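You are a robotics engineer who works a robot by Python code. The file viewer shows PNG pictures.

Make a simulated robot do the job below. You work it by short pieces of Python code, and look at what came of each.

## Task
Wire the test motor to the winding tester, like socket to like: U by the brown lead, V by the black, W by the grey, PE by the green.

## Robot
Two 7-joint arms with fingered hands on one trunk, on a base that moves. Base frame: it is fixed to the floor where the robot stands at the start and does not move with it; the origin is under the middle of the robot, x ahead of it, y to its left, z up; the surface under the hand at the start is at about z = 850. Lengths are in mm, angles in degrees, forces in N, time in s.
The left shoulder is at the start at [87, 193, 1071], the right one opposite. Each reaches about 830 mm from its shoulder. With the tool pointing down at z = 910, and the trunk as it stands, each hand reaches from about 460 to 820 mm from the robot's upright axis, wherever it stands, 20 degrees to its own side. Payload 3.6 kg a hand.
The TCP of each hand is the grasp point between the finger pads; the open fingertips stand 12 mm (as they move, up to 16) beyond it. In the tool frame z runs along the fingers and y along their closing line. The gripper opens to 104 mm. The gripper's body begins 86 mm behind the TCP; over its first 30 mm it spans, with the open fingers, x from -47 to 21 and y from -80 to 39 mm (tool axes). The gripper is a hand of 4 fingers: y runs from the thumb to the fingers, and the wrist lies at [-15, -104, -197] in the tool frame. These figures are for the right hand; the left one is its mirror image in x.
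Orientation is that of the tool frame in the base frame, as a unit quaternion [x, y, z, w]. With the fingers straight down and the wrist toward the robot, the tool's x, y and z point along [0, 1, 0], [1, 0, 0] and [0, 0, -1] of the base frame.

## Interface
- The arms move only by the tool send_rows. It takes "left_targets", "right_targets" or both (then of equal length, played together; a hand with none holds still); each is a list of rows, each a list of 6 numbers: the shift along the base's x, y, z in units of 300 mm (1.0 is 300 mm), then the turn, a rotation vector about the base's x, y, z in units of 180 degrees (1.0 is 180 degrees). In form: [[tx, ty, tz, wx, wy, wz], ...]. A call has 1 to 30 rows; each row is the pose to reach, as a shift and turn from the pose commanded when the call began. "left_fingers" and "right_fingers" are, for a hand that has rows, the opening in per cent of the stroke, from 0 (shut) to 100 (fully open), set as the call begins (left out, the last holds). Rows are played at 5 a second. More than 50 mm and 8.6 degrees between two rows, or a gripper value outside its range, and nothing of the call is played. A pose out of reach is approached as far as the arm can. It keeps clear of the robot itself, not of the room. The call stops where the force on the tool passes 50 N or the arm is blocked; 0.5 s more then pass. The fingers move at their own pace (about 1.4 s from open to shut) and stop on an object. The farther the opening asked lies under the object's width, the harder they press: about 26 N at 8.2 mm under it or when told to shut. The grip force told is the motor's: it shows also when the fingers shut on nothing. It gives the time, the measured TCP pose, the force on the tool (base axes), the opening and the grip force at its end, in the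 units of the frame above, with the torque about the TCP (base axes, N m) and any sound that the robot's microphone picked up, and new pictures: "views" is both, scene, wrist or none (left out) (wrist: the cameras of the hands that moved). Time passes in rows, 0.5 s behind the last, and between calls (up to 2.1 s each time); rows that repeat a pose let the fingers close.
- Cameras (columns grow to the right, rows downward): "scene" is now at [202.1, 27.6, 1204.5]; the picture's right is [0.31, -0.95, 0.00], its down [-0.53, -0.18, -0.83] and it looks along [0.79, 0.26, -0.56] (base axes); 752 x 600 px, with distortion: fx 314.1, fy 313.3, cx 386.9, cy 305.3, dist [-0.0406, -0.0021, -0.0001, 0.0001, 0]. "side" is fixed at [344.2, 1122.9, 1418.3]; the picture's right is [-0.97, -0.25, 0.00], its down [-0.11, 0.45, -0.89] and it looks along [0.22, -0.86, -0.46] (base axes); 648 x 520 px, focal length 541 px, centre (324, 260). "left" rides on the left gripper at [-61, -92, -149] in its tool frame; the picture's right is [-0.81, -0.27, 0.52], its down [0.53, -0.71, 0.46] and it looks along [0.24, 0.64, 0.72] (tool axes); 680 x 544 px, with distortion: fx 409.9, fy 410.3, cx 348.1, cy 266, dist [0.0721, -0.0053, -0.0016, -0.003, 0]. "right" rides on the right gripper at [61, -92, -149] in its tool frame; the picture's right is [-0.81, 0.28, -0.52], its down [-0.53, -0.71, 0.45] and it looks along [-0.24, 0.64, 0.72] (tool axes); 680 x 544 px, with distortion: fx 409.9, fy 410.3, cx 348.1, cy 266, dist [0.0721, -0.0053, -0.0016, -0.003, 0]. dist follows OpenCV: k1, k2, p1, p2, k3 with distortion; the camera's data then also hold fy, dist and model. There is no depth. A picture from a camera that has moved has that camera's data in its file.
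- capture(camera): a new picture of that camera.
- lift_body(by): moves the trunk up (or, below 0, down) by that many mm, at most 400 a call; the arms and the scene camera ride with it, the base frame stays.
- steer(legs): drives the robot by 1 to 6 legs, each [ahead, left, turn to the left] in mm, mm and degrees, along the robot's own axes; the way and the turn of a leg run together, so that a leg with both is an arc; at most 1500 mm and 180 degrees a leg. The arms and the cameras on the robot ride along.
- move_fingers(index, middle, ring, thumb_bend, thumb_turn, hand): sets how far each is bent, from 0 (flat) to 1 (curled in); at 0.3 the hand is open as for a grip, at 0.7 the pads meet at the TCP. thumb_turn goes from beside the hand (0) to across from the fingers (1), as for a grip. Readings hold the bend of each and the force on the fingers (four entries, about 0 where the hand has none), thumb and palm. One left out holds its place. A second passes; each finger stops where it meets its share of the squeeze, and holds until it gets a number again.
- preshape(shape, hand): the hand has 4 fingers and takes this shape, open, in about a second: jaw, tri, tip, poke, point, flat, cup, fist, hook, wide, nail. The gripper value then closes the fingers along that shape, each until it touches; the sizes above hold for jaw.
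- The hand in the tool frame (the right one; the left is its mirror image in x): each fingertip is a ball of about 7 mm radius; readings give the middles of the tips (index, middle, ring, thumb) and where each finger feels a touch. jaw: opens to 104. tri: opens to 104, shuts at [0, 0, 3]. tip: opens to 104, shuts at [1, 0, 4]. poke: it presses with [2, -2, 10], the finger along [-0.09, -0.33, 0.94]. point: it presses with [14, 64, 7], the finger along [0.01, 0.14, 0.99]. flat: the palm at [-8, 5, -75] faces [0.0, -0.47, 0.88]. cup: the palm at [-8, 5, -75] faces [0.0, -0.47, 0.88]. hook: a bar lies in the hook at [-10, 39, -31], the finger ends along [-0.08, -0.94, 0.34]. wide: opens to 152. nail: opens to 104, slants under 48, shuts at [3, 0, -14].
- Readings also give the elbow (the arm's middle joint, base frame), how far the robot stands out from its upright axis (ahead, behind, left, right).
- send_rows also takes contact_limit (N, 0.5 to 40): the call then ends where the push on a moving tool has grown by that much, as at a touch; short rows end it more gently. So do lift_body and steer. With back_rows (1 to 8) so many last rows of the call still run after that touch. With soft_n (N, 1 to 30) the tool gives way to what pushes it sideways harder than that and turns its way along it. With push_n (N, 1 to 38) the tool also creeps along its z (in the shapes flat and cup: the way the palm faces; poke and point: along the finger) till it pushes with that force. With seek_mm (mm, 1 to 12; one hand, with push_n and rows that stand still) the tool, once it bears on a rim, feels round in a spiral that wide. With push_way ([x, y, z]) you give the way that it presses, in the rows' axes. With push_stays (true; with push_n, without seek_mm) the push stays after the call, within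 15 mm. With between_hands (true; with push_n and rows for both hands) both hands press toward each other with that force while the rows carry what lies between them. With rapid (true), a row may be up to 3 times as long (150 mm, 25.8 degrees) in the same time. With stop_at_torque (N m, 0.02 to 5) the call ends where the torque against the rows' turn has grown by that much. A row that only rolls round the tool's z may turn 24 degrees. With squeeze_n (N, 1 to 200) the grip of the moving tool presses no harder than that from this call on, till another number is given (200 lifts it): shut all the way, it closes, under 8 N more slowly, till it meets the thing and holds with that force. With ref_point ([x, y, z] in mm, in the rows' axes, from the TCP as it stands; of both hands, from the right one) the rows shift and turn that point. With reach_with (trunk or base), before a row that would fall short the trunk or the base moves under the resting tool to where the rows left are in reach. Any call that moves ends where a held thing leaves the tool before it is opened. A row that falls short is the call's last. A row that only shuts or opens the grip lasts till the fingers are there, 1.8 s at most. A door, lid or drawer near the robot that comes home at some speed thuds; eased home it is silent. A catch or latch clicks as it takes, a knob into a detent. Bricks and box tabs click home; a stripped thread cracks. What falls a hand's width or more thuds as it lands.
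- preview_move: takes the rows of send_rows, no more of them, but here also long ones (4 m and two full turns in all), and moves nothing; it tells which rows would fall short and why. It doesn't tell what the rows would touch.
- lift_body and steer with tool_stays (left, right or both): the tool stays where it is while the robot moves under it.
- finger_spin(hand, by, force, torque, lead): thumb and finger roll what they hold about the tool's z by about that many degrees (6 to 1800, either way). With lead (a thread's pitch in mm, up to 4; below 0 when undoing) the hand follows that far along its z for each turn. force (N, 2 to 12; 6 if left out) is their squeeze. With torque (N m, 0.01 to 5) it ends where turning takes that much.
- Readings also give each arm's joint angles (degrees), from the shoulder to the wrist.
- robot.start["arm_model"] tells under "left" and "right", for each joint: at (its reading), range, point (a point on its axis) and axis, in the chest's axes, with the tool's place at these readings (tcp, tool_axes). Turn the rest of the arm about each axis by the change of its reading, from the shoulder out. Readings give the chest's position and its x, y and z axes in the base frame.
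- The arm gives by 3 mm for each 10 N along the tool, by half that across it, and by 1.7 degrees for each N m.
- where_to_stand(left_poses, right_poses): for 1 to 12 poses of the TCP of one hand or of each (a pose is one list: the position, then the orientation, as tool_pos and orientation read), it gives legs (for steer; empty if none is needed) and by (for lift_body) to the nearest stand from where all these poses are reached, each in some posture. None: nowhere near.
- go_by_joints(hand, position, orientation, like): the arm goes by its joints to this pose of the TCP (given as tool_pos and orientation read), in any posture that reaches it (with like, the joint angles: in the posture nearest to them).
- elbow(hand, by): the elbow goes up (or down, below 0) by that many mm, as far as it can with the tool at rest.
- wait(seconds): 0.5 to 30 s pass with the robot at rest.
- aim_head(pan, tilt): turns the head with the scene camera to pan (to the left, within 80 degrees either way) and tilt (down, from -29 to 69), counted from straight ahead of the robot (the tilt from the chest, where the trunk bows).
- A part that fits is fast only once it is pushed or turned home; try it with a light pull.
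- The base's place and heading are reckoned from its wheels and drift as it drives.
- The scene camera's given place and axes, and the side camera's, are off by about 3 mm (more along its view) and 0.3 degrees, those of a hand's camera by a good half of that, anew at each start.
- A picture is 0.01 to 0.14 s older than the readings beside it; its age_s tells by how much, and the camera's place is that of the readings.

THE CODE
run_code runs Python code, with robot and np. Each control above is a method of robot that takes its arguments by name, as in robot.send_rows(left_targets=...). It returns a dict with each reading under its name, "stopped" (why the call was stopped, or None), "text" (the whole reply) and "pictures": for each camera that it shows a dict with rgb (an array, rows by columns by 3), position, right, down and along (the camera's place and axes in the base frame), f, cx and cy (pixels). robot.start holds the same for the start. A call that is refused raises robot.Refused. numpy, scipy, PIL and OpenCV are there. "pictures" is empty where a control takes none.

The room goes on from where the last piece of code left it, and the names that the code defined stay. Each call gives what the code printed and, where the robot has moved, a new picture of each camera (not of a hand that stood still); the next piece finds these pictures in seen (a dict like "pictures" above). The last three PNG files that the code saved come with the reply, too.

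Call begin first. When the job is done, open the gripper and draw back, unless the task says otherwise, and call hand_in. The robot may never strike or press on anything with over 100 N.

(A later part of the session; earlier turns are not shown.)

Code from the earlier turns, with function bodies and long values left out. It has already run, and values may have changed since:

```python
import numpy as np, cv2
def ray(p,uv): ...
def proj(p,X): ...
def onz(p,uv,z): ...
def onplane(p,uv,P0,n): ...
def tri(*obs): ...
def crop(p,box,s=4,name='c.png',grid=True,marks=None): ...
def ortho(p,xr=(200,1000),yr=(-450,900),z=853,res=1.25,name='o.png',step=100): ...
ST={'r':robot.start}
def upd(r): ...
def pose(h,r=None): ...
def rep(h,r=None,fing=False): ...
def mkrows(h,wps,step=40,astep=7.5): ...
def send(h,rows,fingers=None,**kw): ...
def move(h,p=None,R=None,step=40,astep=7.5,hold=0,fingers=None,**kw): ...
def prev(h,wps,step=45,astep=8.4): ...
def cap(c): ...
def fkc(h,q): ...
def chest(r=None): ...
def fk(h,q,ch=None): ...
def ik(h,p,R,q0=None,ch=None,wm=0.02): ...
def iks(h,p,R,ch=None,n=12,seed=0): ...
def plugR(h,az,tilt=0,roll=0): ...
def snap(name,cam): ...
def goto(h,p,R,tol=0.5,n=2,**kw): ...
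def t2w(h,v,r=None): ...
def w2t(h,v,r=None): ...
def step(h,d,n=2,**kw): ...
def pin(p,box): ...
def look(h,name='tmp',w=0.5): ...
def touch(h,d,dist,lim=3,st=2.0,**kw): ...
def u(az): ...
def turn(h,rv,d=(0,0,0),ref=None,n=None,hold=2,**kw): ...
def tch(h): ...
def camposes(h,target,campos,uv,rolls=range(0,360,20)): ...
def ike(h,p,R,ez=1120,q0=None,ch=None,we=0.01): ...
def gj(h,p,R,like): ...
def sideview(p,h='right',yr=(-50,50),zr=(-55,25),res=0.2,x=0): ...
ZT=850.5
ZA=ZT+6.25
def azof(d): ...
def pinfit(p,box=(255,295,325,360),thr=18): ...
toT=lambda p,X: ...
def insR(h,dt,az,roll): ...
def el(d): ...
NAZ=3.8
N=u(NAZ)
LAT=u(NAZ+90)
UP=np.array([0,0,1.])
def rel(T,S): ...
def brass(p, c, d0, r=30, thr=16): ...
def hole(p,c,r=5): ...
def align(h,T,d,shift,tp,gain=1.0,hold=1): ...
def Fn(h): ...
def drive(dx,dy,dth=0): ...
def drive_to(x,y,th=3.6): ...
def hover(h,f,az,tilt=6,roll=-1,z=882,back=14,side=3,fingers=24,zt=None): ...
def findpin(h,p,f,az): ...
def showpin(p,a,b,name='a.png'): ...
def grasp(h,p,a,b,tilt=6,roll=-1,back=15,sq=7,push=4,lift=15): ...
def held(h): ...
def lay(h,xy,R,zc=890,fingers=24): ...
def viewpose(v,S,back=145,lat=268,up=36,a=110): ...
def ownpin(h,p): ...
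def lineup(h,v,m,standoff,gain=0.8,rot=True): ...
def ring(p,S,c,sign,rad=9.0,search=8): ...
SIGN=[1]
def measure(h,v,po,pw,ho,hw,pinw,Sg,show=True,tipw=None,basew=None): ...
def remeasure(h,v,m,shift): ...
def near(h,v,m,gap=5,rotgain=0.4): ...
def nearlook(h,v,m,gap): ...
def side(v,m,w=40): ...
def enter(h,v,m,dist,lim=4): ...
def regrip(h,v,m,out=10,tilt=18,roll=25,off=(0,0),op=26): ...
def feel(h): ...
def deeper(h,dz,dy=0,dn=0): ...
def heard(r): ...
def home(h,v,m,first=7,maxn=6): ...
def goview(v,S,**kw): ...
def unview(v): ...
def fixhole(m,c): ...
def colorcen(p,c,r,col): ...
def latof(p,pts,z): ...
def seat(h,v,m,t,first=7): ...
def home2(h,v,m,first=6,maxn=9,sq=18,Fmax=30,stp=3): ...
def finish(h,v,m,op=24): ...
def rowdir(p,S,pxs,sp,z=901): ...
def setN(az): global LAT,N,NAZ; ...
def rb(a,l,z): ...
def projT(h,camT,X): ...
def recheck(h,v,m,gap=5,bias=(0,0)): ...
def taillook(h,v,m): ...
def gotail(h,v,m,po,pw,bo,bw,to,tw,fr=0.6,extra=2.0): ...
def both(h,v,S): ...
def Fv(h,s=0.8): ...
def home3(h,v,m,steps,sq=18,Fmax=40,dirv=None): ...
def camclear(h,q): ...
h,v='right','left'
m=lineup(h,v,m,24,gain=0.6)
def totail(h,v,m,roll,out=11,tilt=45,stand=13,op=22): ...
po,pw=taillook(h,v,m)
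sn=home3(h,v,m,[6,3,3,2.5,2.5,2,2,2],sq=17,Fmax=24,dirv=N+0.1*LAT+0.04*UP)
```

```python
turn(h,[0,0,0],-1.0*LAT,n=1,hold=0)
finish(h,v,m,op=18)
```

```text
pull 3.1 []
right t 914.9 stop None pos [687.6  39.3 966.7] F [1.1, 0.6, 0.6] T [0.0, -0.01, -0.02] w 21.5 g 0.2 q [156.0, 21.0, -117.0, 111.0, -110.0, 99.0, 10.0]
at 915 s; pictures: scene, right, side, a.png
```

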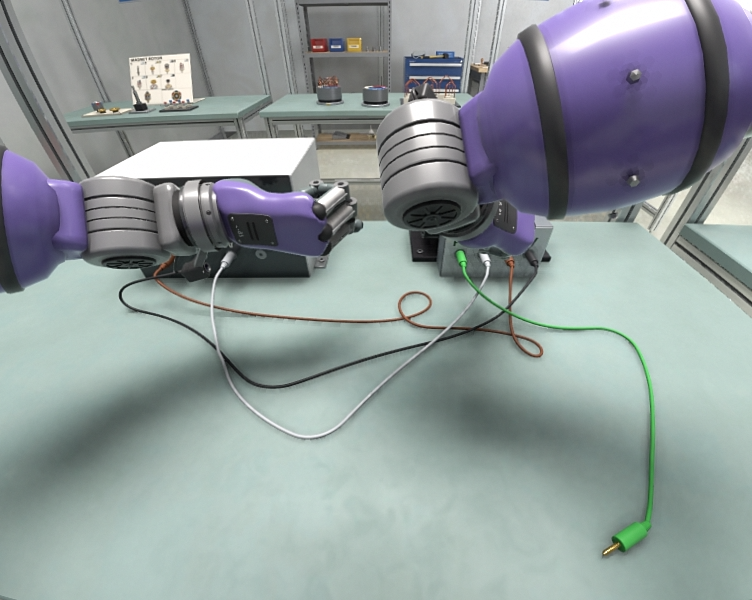

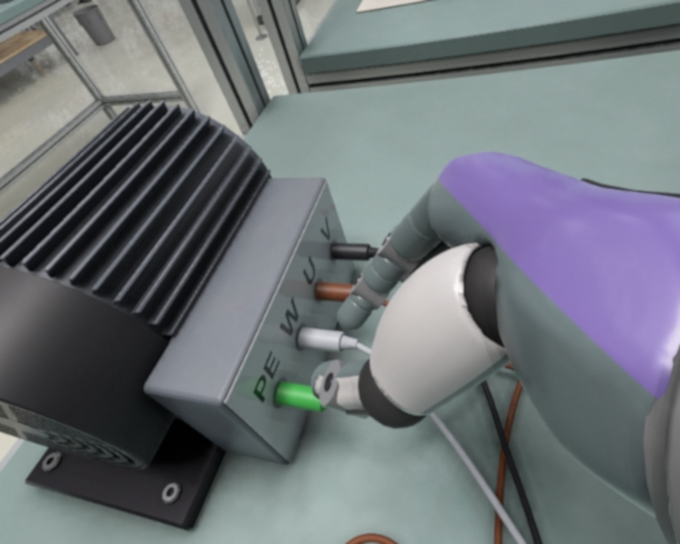

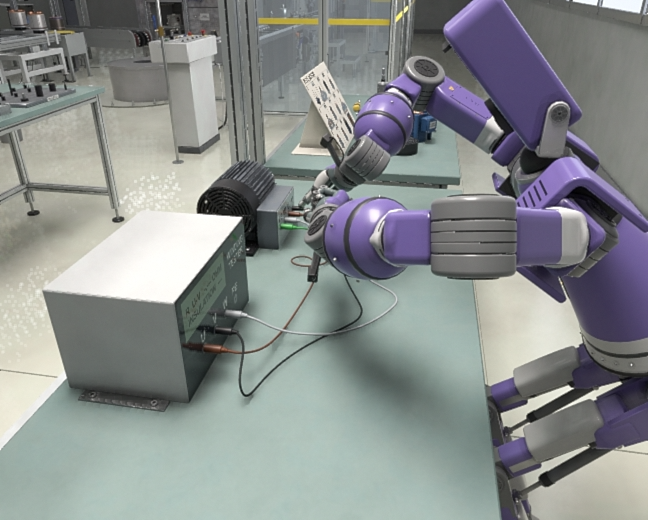

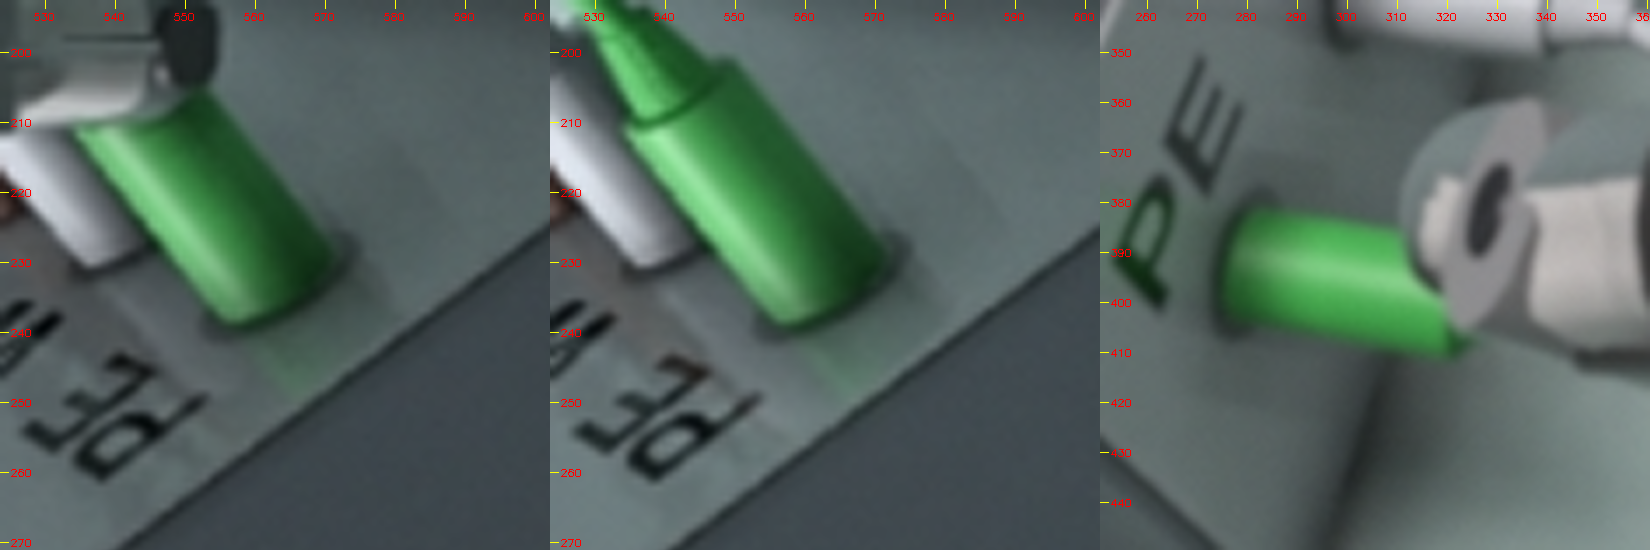

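```python
unview('left')
r=move('left',pose('left')[0]-30*N+90*LAT,None);rep('left');print(r['left_elbow'])
r=turn(h,[0,0,0],-80*N-10*LAT+35*UP,hold=0);rep(h)
r=drive_to(-105,0,6.4)
r=move(h,[420,-80,990],plugR(h,60,7,5),fingers=24);rep(h)
r=move(h,[410,-85,960],plugR(h,115,7,0),hold=1);rep(h);print(r['right_elbow'])
pl=look(h)
```

```text
left t 917.8 stop None pos [ 540.2  337.7 1163.7] F [-0.1, -0.5, -0.2] T [0.01, 0.01, 0.02] w 0.3 g 0.0 q [42.0, 110.0, 2.0, 115.0, 19.0, 51.0, -6.0]
[142.5, 589.0, 1171.3]
left t 918.9 stop None pos [ 501.1  424.5 1161.8] F [0.5, 0.2, -1.3] T [-0.01, 0.02, 0.0] w 0.3 g 0.0 q [65.0, 111.0, -25.0, 106.0, 17.0, 69.0, -6.0]
[99.4, 582.6, 1161.4]
right t 919.9 stop None pos [ 606.5   22.3 1001.7] F [-0.1, 0.1, -0.3] T [0.01, 0.04, 0.01] w 21.5 g 0.0 q [162.0, 26.0, -112.0, 127.0, -101.0, 107.0, 18.0]
drive None [-110.6, 0.5, 6.3]
right t 924.3 stop None pos [418.6 -79.8 989.1] F [0.6, 0.3, 0.7] T [0.0, -0.02, 0.03] w 25.7 g 0.0 q [154.0, 43.0, -100.0, 116.0, -99.0, 94.0, -71.0]
right t 926.3 stop None pos [410.5 -85.8 960.6] F [-1.1, 0.7, 0.1] T [0.0, 0.01, 0.02] w 25.7 g 0.1 q [148.0, 61.0, -98.0, 121.0, -96.0, 63.0, -131.0]
[194.4, -415.6, 1123.2]
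at 927 s; pictures: scene, right, left, side
```

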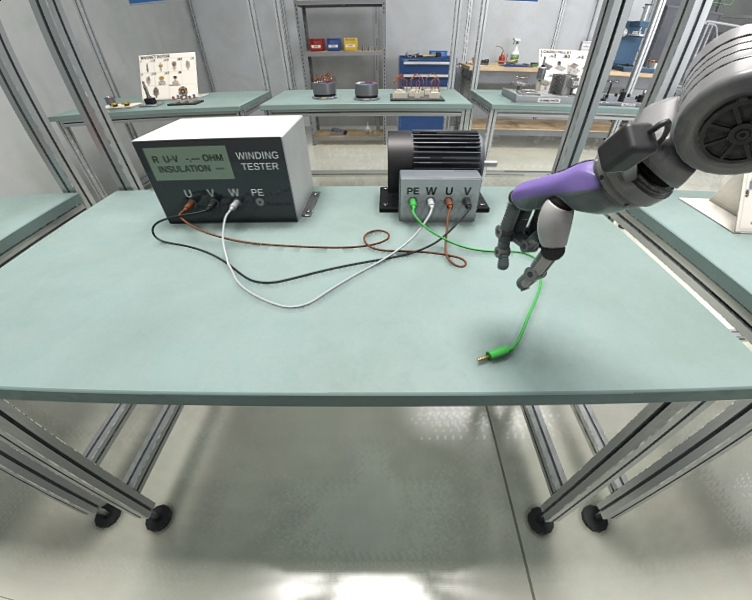

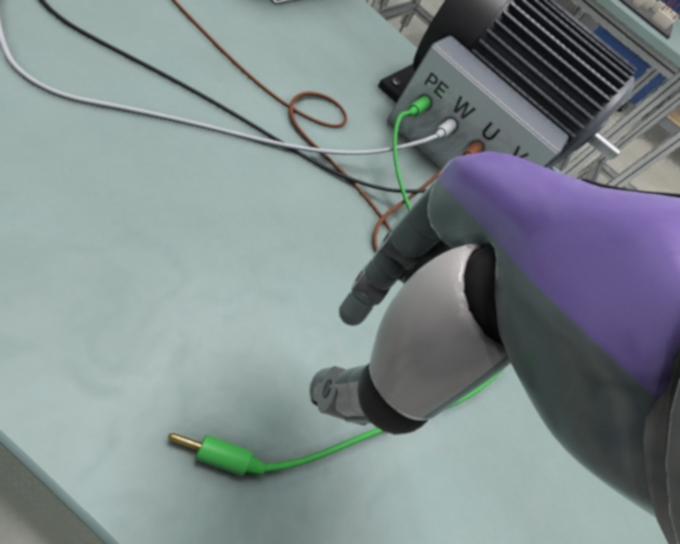

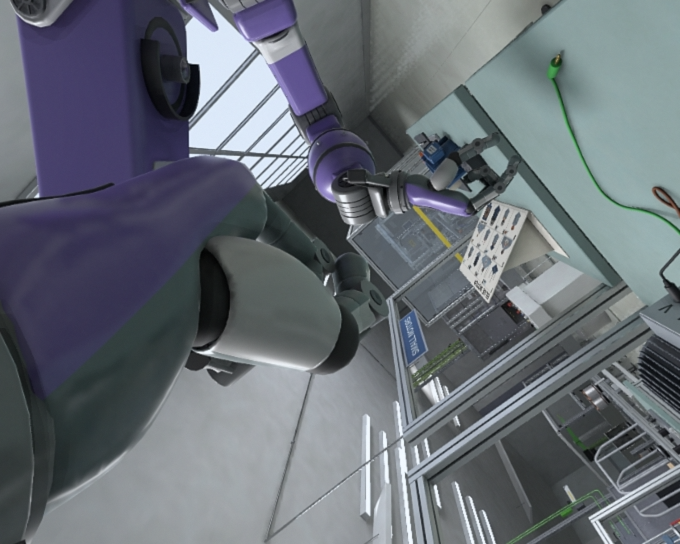

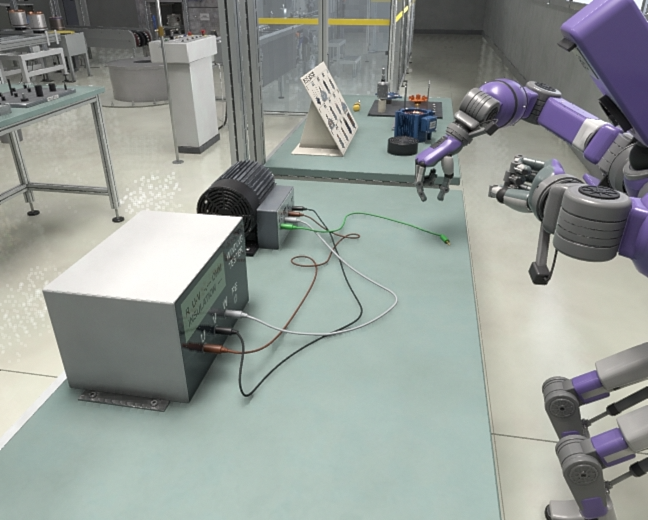

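```python
a,b=brass(pl,(184,441),[-1,-0.35],r=24);t=onz(pl,a,ZA);f=onz(pl,b,ZA);az=azof(t-f);print(t,f,az,np.linalg.norm(t-f))
p=hover(h,f,az,tilt=7,roll=0,zt=930)
a,b=findpin(h,p,f,az);showpin(p,a,b);t=onz(p,a,ZA);f=onz(p,b,ZA);print(t,f,azof(t-f),np.linalg.norm(t-f),ST['r']['right_elbow'])
```

```text
[354.9  -56.46 856.75] [362.88 -71.53 856.75] 117.89712508810197 17.042601936079944
right t 928.9 stop None pos [368.8 -85.7 879.4] F [-0.6, 0.8, 1.0] T [0.01, -0.02, 0.04] w 25.7 g 0.0 q [136.0, 66.0, -101.0, 132.0, -111.0, 57.0, -126.0]
[355.18 -56.73 856.75] [363.26 -72.11 856.75] 117.71941992748575 17.372792259619175 [179.0, -429.1, 1089.5]
at 929 s; pictures: scene, right, side, a.png
```

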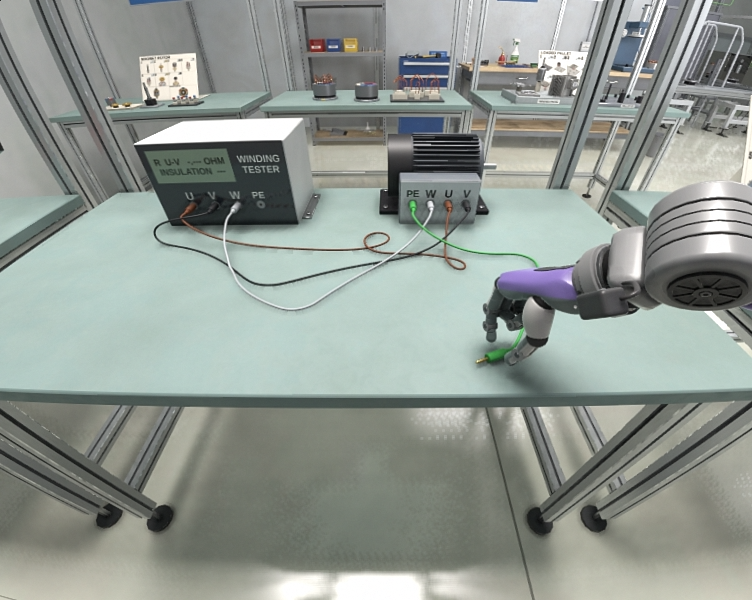

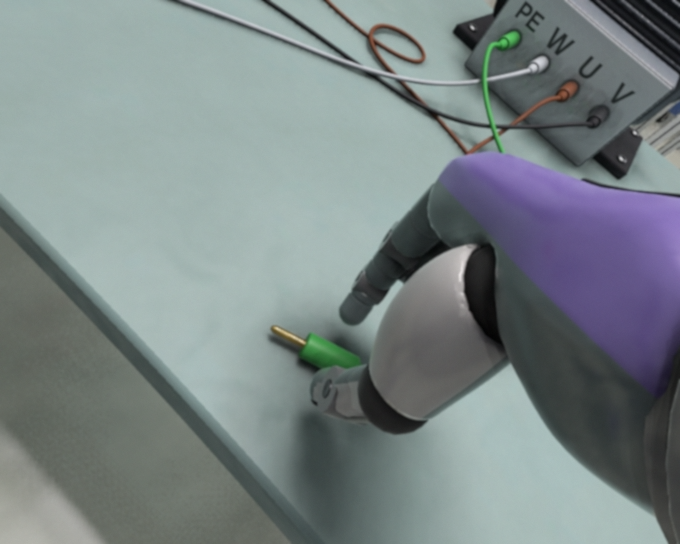

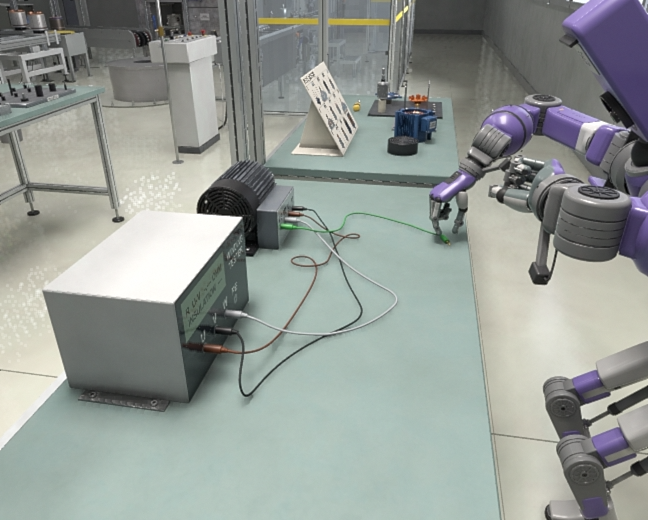

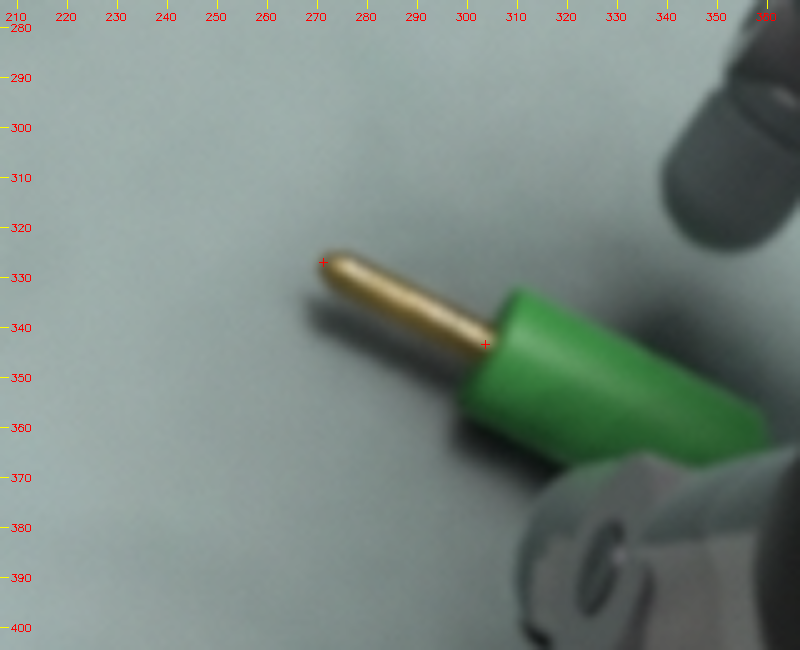

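```python
p=grasp(h,p,a,b,roll=0,tilt=7)
a,b=ownpin(h,p);showpin(p,a,b);print(a,b,held(h),ST['r']['right_elbow'])
```

```text
plug [355.18 -56.73 856.75] [363.26 -72.11 856.75] 117.7 17.4
corr [ 3.61 -0.09  0.  ] [-0.02 -0.34 -0.43]
right t 933.2 stop stopped in row 9 (right hand): the force on the tool changed by as much as was asked; the commanded pose now lies on the row's line, as far along as the tool got pos [371.6 -86.4 861.6] F [0.6, -0.6, 0.4] T [-0.01, 0.02, -0.02] w 26.3 g 0.1 q [134.0, 66.0, -102.0, 132.0, -115.0, 55.0, -124.0]
[None, None, None, [-6.4, -22.5, 11.9]]
right t 937.2 stop None pos [371.8 -86.6 861.4] F [-0.8, -0.2, 2.1] T [0.0, 0.01, 0.02] w 9.9 g 7.3 q [133.0, 66.0, -102.0, 132.0, -115.0, 55.0, -124.0]
[[1.1, 6.9, 5.7], None, None, [0.1, -6.8, 4.8]] [6.3, 0.0, 0.0, 0.0, 7.5, 0.1]
None
right t 939.2 stop None pos [370.7 -85.6 876.6] F [-0.7, -0.2, -0.2] T [0.0, 0.02, -0.03] w 9.9 g 6.8 q [135.0, 66.0, -101.0, 132.0, -113.0, 57.0, -125.0]
   tips [[2.8, 11.8, 3.7], [-9.5, -2.8, -58.1], [-24.7, -4.0, -64.7], [1.4, -10.8, 2.5]] ff [5.7, 0.0, 0.0, 0.0, 5.7, 0.1] bend [0.66, 1.0, 1.0, 0.67, 1.0]
[[1.5, 6.8, 4.2], None, None, [1.7, -5.9, 4.9]]
[272.8  313.01] [308.52 330.35] True [180.0, -432.9, 1085.8]
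at 939 s; pictures: scene, right, side, a.png
```

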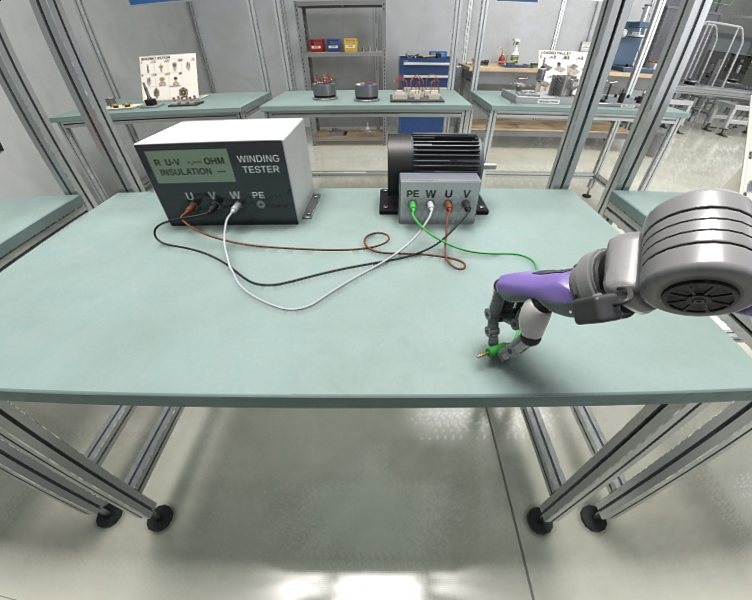

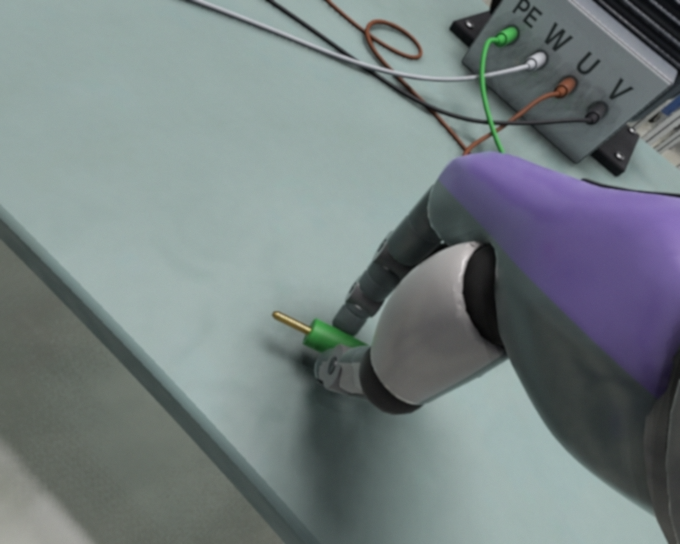

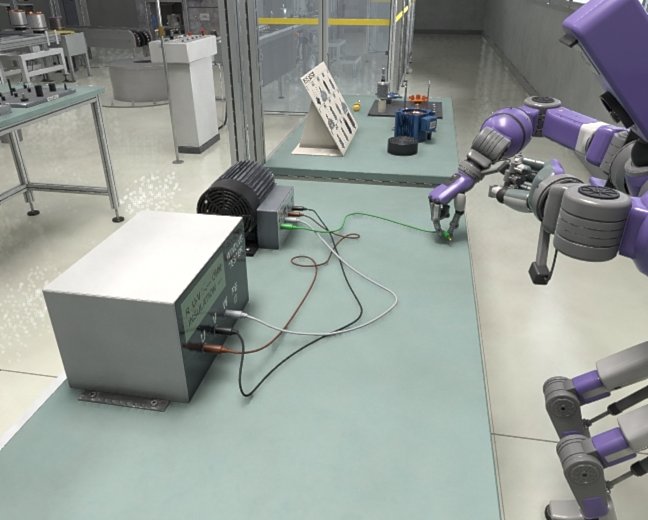

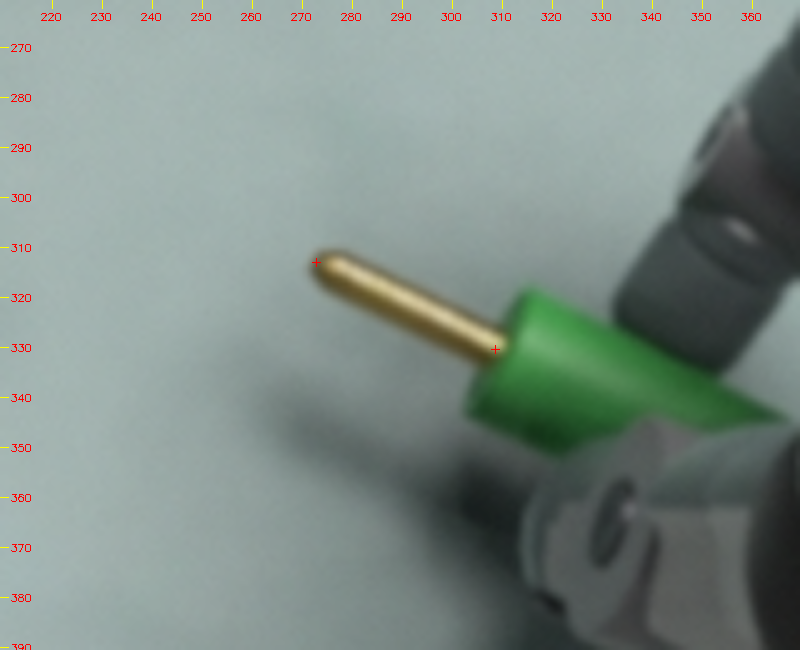

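```python
r=move(h,[378,-80,930],plugR(h,108,7,2),step=15,astep=4);print(held(h),tch(h))
r=move(h,[392,-62,950],plugR(h,80,7,8),step=15,astep=5,hold=1);rep(h);print(held(h),tch(h),r['right_elbow'])
assert held(h)
r=drive_to(-25,215,6.4);print(held(h),tch(h),r['right_ft_force'])
assert held(h)
r=move(h,None,plugR(h,55,7,12),step=15,astep=5)
r=drive_to(54,428,6.4);print(held(h),tch(h),r['right_ft_force'])
r=move(h,rb(520,-105,945),plugR(h,6.5,7,20),step=15,astep=5,hold=1);rep(h);print(held(h),tch(h),r['right_elbow'])
p=look(h)
```

```text
True [[-0.1, 7.4, 5.4], None, None, [0.9, -6.1, 4.8]]
right t 942.0 stop None pos [393.  -62.5 949.2] F [-0.2, -0.4, 1.0] T [-0.01, -0.01, -0.04] w 9.6 g 6.9 q [145.0, 48.0, -96.0, 123.0, -102.0, 85.0, -86.0]
True [[2.2, 7.0, 4.4], None, None, [0.9, -5.9, 4.8]] [236.2, -369.2, 1143.7]
drive None [-23.5, 222.6, 6.3]
True [[1.8, 7.1, 5.5], None, None, [1.8, -4.2, 5.8]] [0.2, 0.2, -0.3]
drive None [56.0, 430.8, 6.3]
True [[0.8, 7.4, 3.5], None, None, [0.0, -5.8, 4.8]] [0.3, 0.4, -0.5]
right t 951.6 stop None pos [583.4 383.2 944.2] F [-0.9, -0.2, -0.8] T [-0.03, -0.01, 0.01] w 9.1 g 6.5 q [146.0, 32.0, -99.0, 102.0, -84.0, 102.0, -20.0]
True [[1.2, 7.5, 4.6], None, None, [1.2, -5.2, 5.1]] [440.5, 136.7, 1160.6]
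at 952 s; pictures: scene, right, left, side
```

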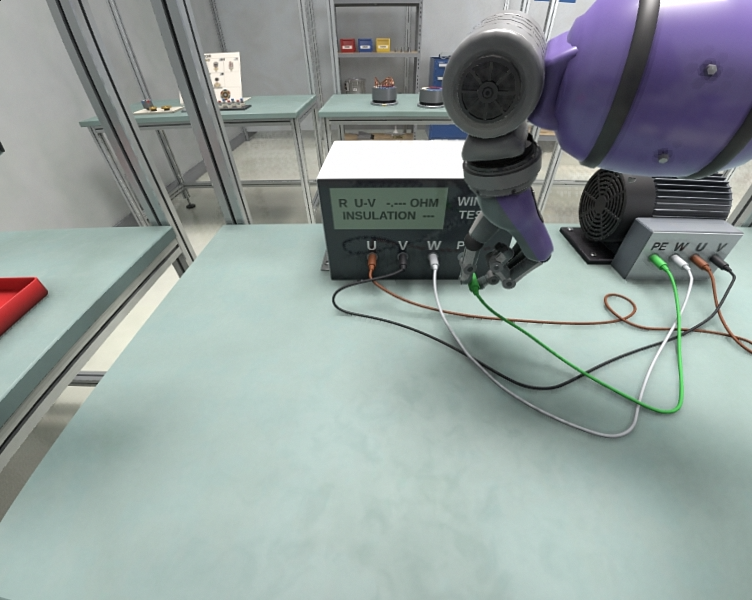

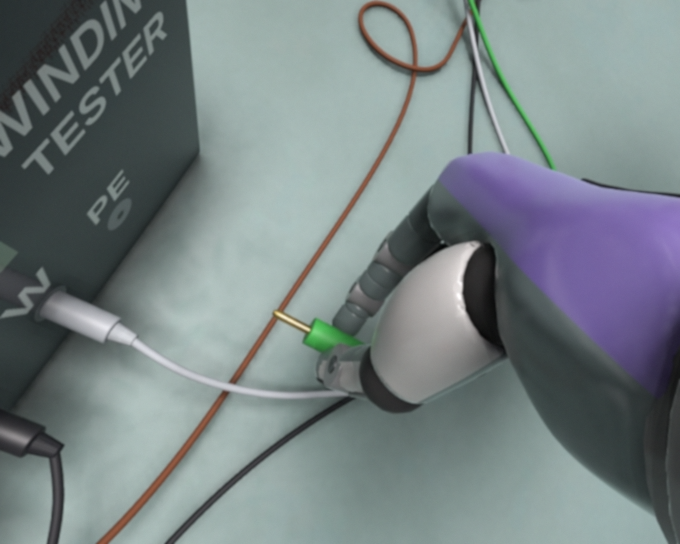

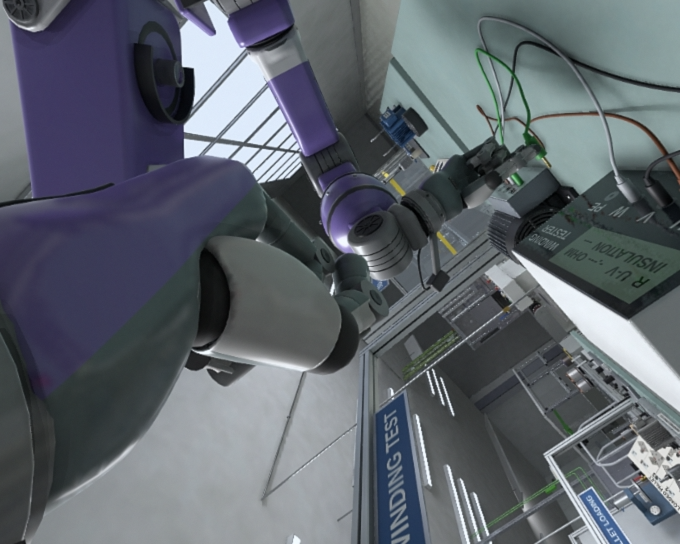

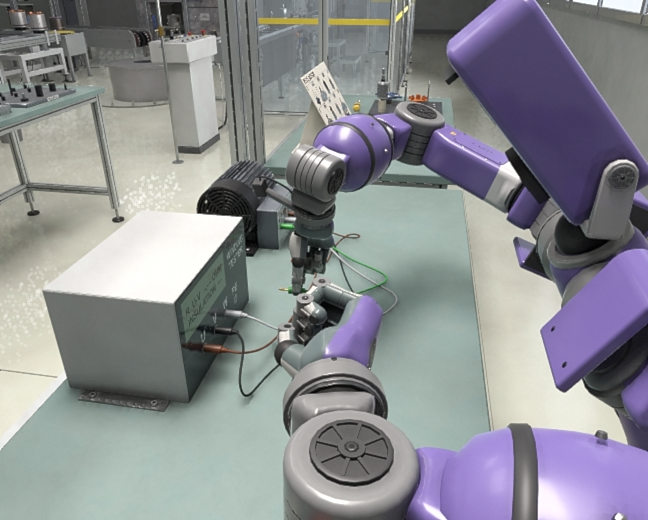

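```python
S=onz(p,(120,214),901);print(S);SIGN[0]=1
r=move(h,S-103*N+[0,0,7],plugR(h,NAZ,7,22),step=10,hold=1);rep(h);print(held(h),tch(h),r['right_elbow'])
pv,Rv=viewpose('left',S,back=145,lat=295,up=100,a=95);q,e,mg=ike('left',pv,Rv,ez=900);print(pv,np.round(q),round(e,1),round(mg),fk('left',q)[2][3:])
goview('left',S,back=145,lat=295,up=100,a=95)
po,pw=both(h,v,S)
```

```text
[706.65 384.95 901.  ]
right t 953.6 stop None pos [605.6 371.9 908.8] F [0.8, -0.5, -0.8] T [-0.01, -0.01, -0.01] w 9.1 g 7.2 q [141.0, 34.0, -101.0, 100.0, -88.0, 98.0, -22.0]
True [[1.3, 6.9, 4.9], None, None, [0.3, -4.4, 5.2]] [443.3, 129.6, 1136.0]
[ 608.61  499.46 1043.39] [ 90.  45. -42. 115. -76.  39.  58.] 0.0 29 [[ 299.98  861.52  949.78]
 [ 376.57  815.59  986.92]
 [ 488.97  684.85 1079.8 ]
 [ 510.52  634.73 1073.34]]
left t 956.8 stop None pos [ 608.9  499.5 1042.6] F [0.0, 0.2, 0.6] T [0.02, -0.02, -0.01] w 0.3 g 0.1 q [-25.0, 129.0, 55.0, 115.0, 43.0, 19.0, -41.0]
[288.8, 878.1, 1156.1]
view S [566.45 238.57] pin [503.3  162.83] own S [132.01 234.72]
at 957 s; pictures: scene, right, left, side, a.png
```

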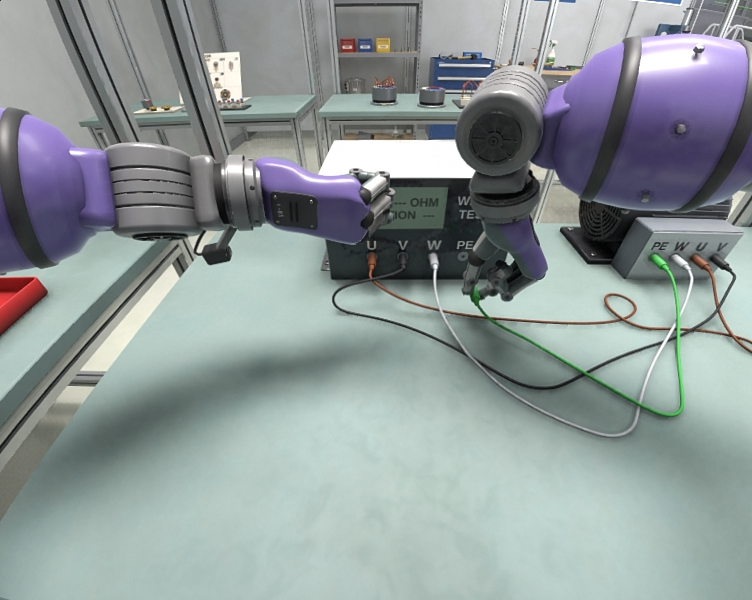

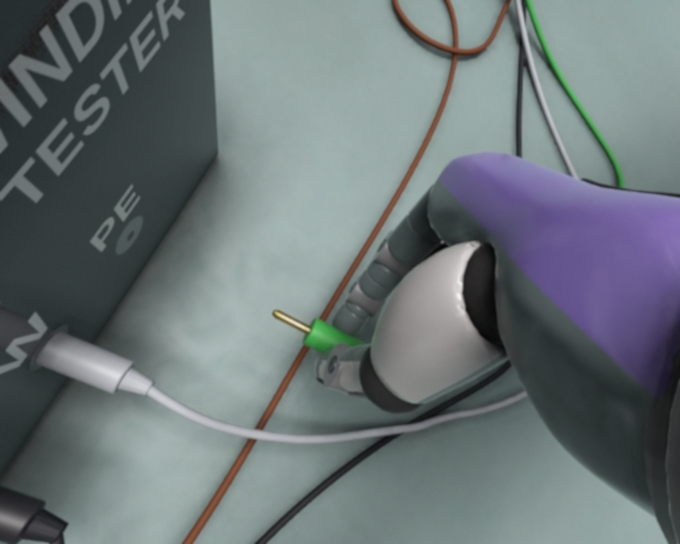

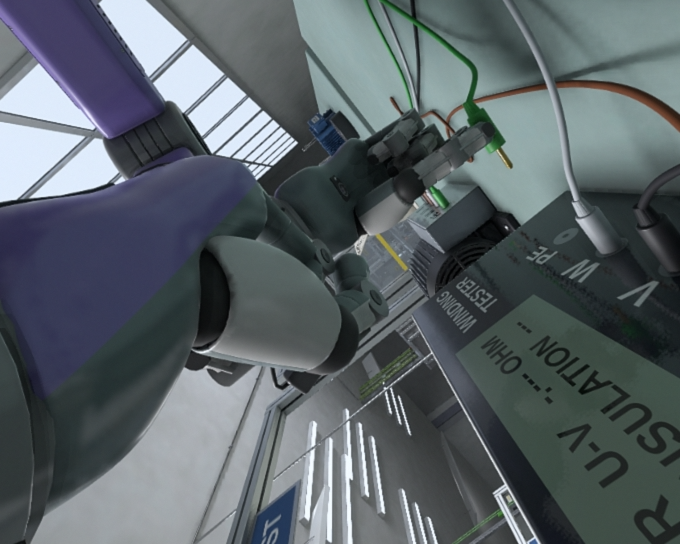

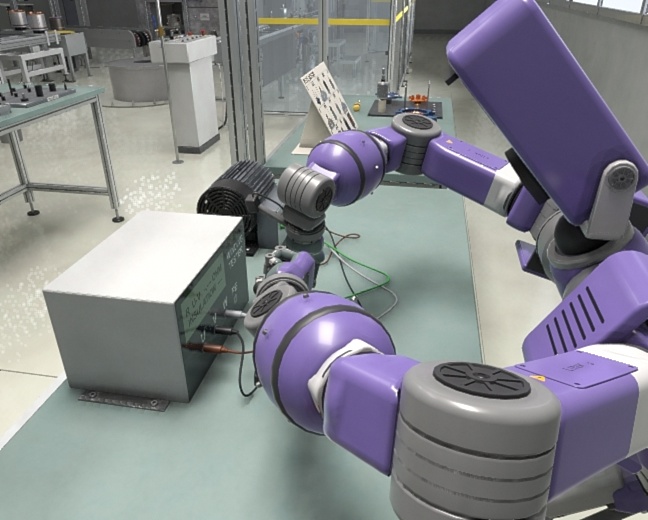

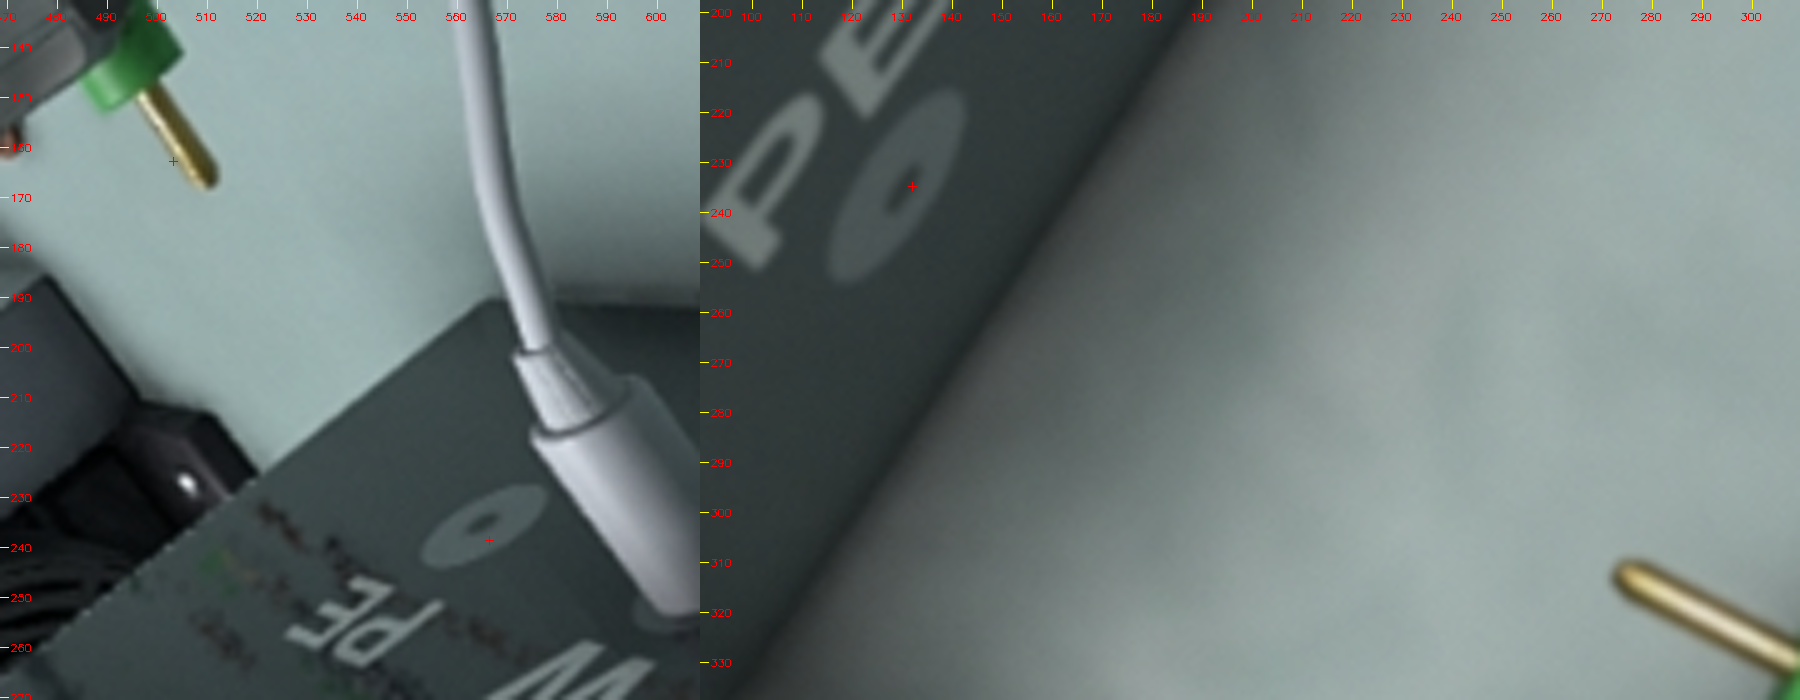

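```python
d=onz(po,(5,470),ZT)-onz(po,(217,156),ZT);print('edge',azof(d)-90)
m=measure(h,v,po,pw,(130,235.5),(565.5,235.7),(504,158),S);print(m['ho'],m['hw'])
m['ho']=np.array([130,235.3]);fixhole(m,(565.5,235.7))
m=lineup(h,v,m,42,gain=0.6);print(tch(h),m['ho'],m['hw'])
```

```text
edge 6.772754132319378
to go [66.41 -2.93 -3.26] pin az,el 4.5 1.4 len 16.5 res 1.4 1.7 match 0.96 0.97 S [705.91 384.74 900.73] tip in tool [32.85  0.59  9.56]
[129.5  234.75] [565.  235.5]
[66.43 -2.77 -3.43]
to go [41.92 -0.26  0.9 ] pin az,el 4.6 -0.9 len 16.3 res 1.6 1.5 match 0.95 0.97 S [706.36 384.31 899.86] tip in tool [32.69  0.77  9.69]
[[1.4, 6.0, 4.6], None, None, [1.4, -4.8, 4.8]] [183.5  264.25] [565.  235.5]
at 959 s; pictures: scene, right, side, a.png
```

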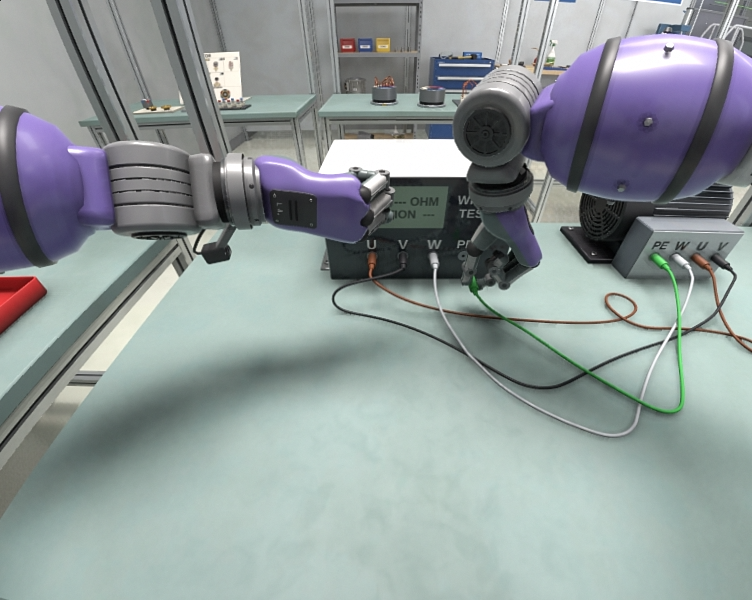

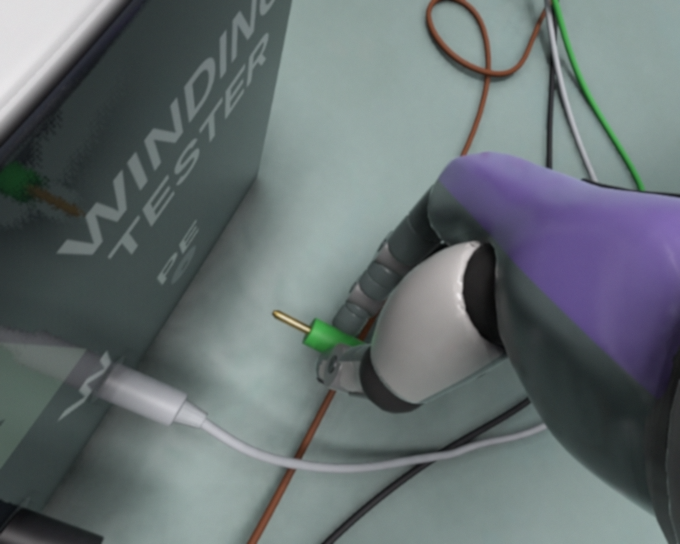

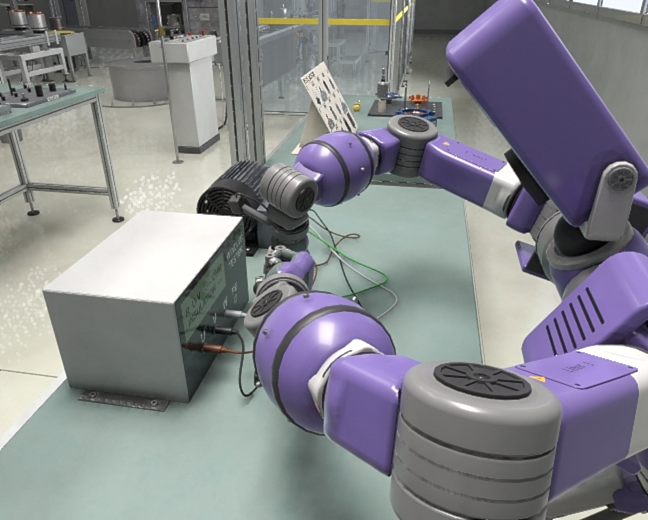

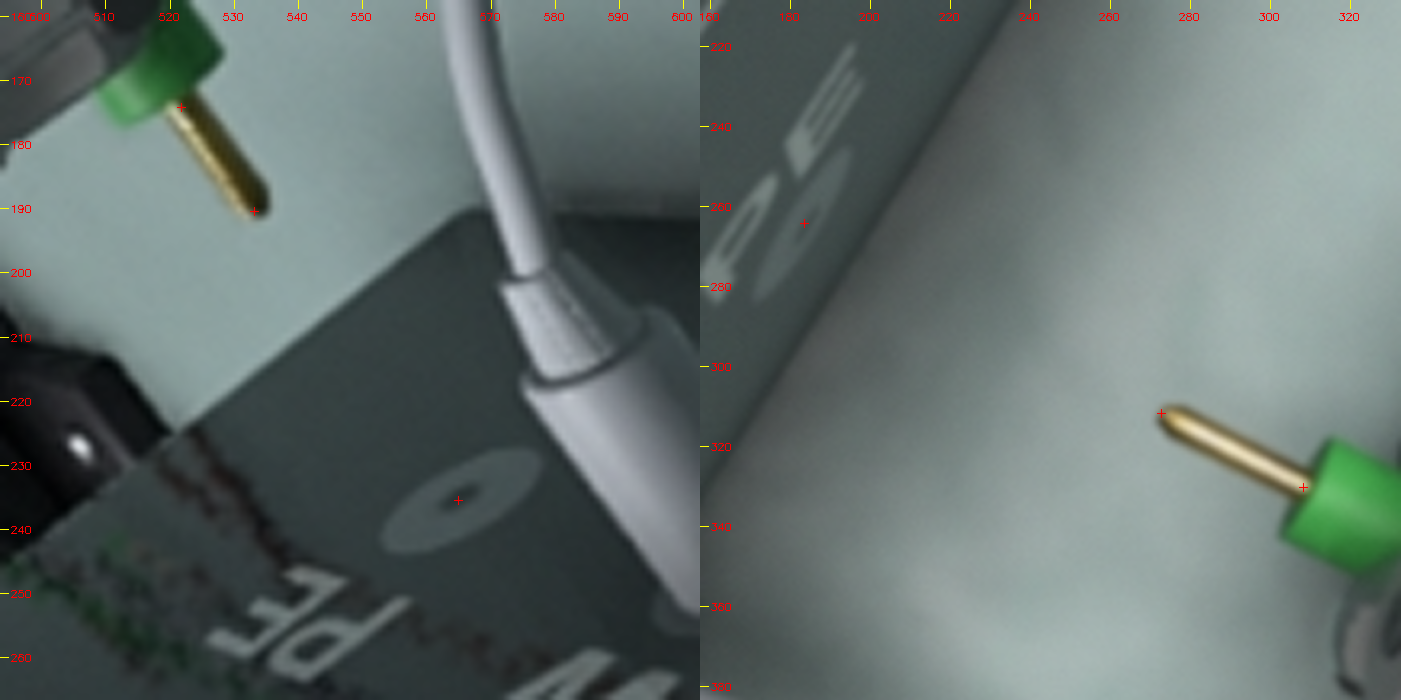

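```python
setN(6.6);m['ho']=np.array([183.4,264.7]);fixhole(m,(565.4,235.4));out=near(h,v,m,rotgain=0.5);print(tch(h))
```

```text
[41.93 -0.24  0.7 ]
None
side view: gap 5.3 up -1.4  by arm pose [ 5.31 -0.59 -1.42] own pin (array([11.71,  4.01]), array([ 0.09, -1.14]))
[[2.3, 6.4, 5.4], None, None, [1.4, -5.1, 5.3]]
at 961 s; pictures: scene, right, side, a.png
```

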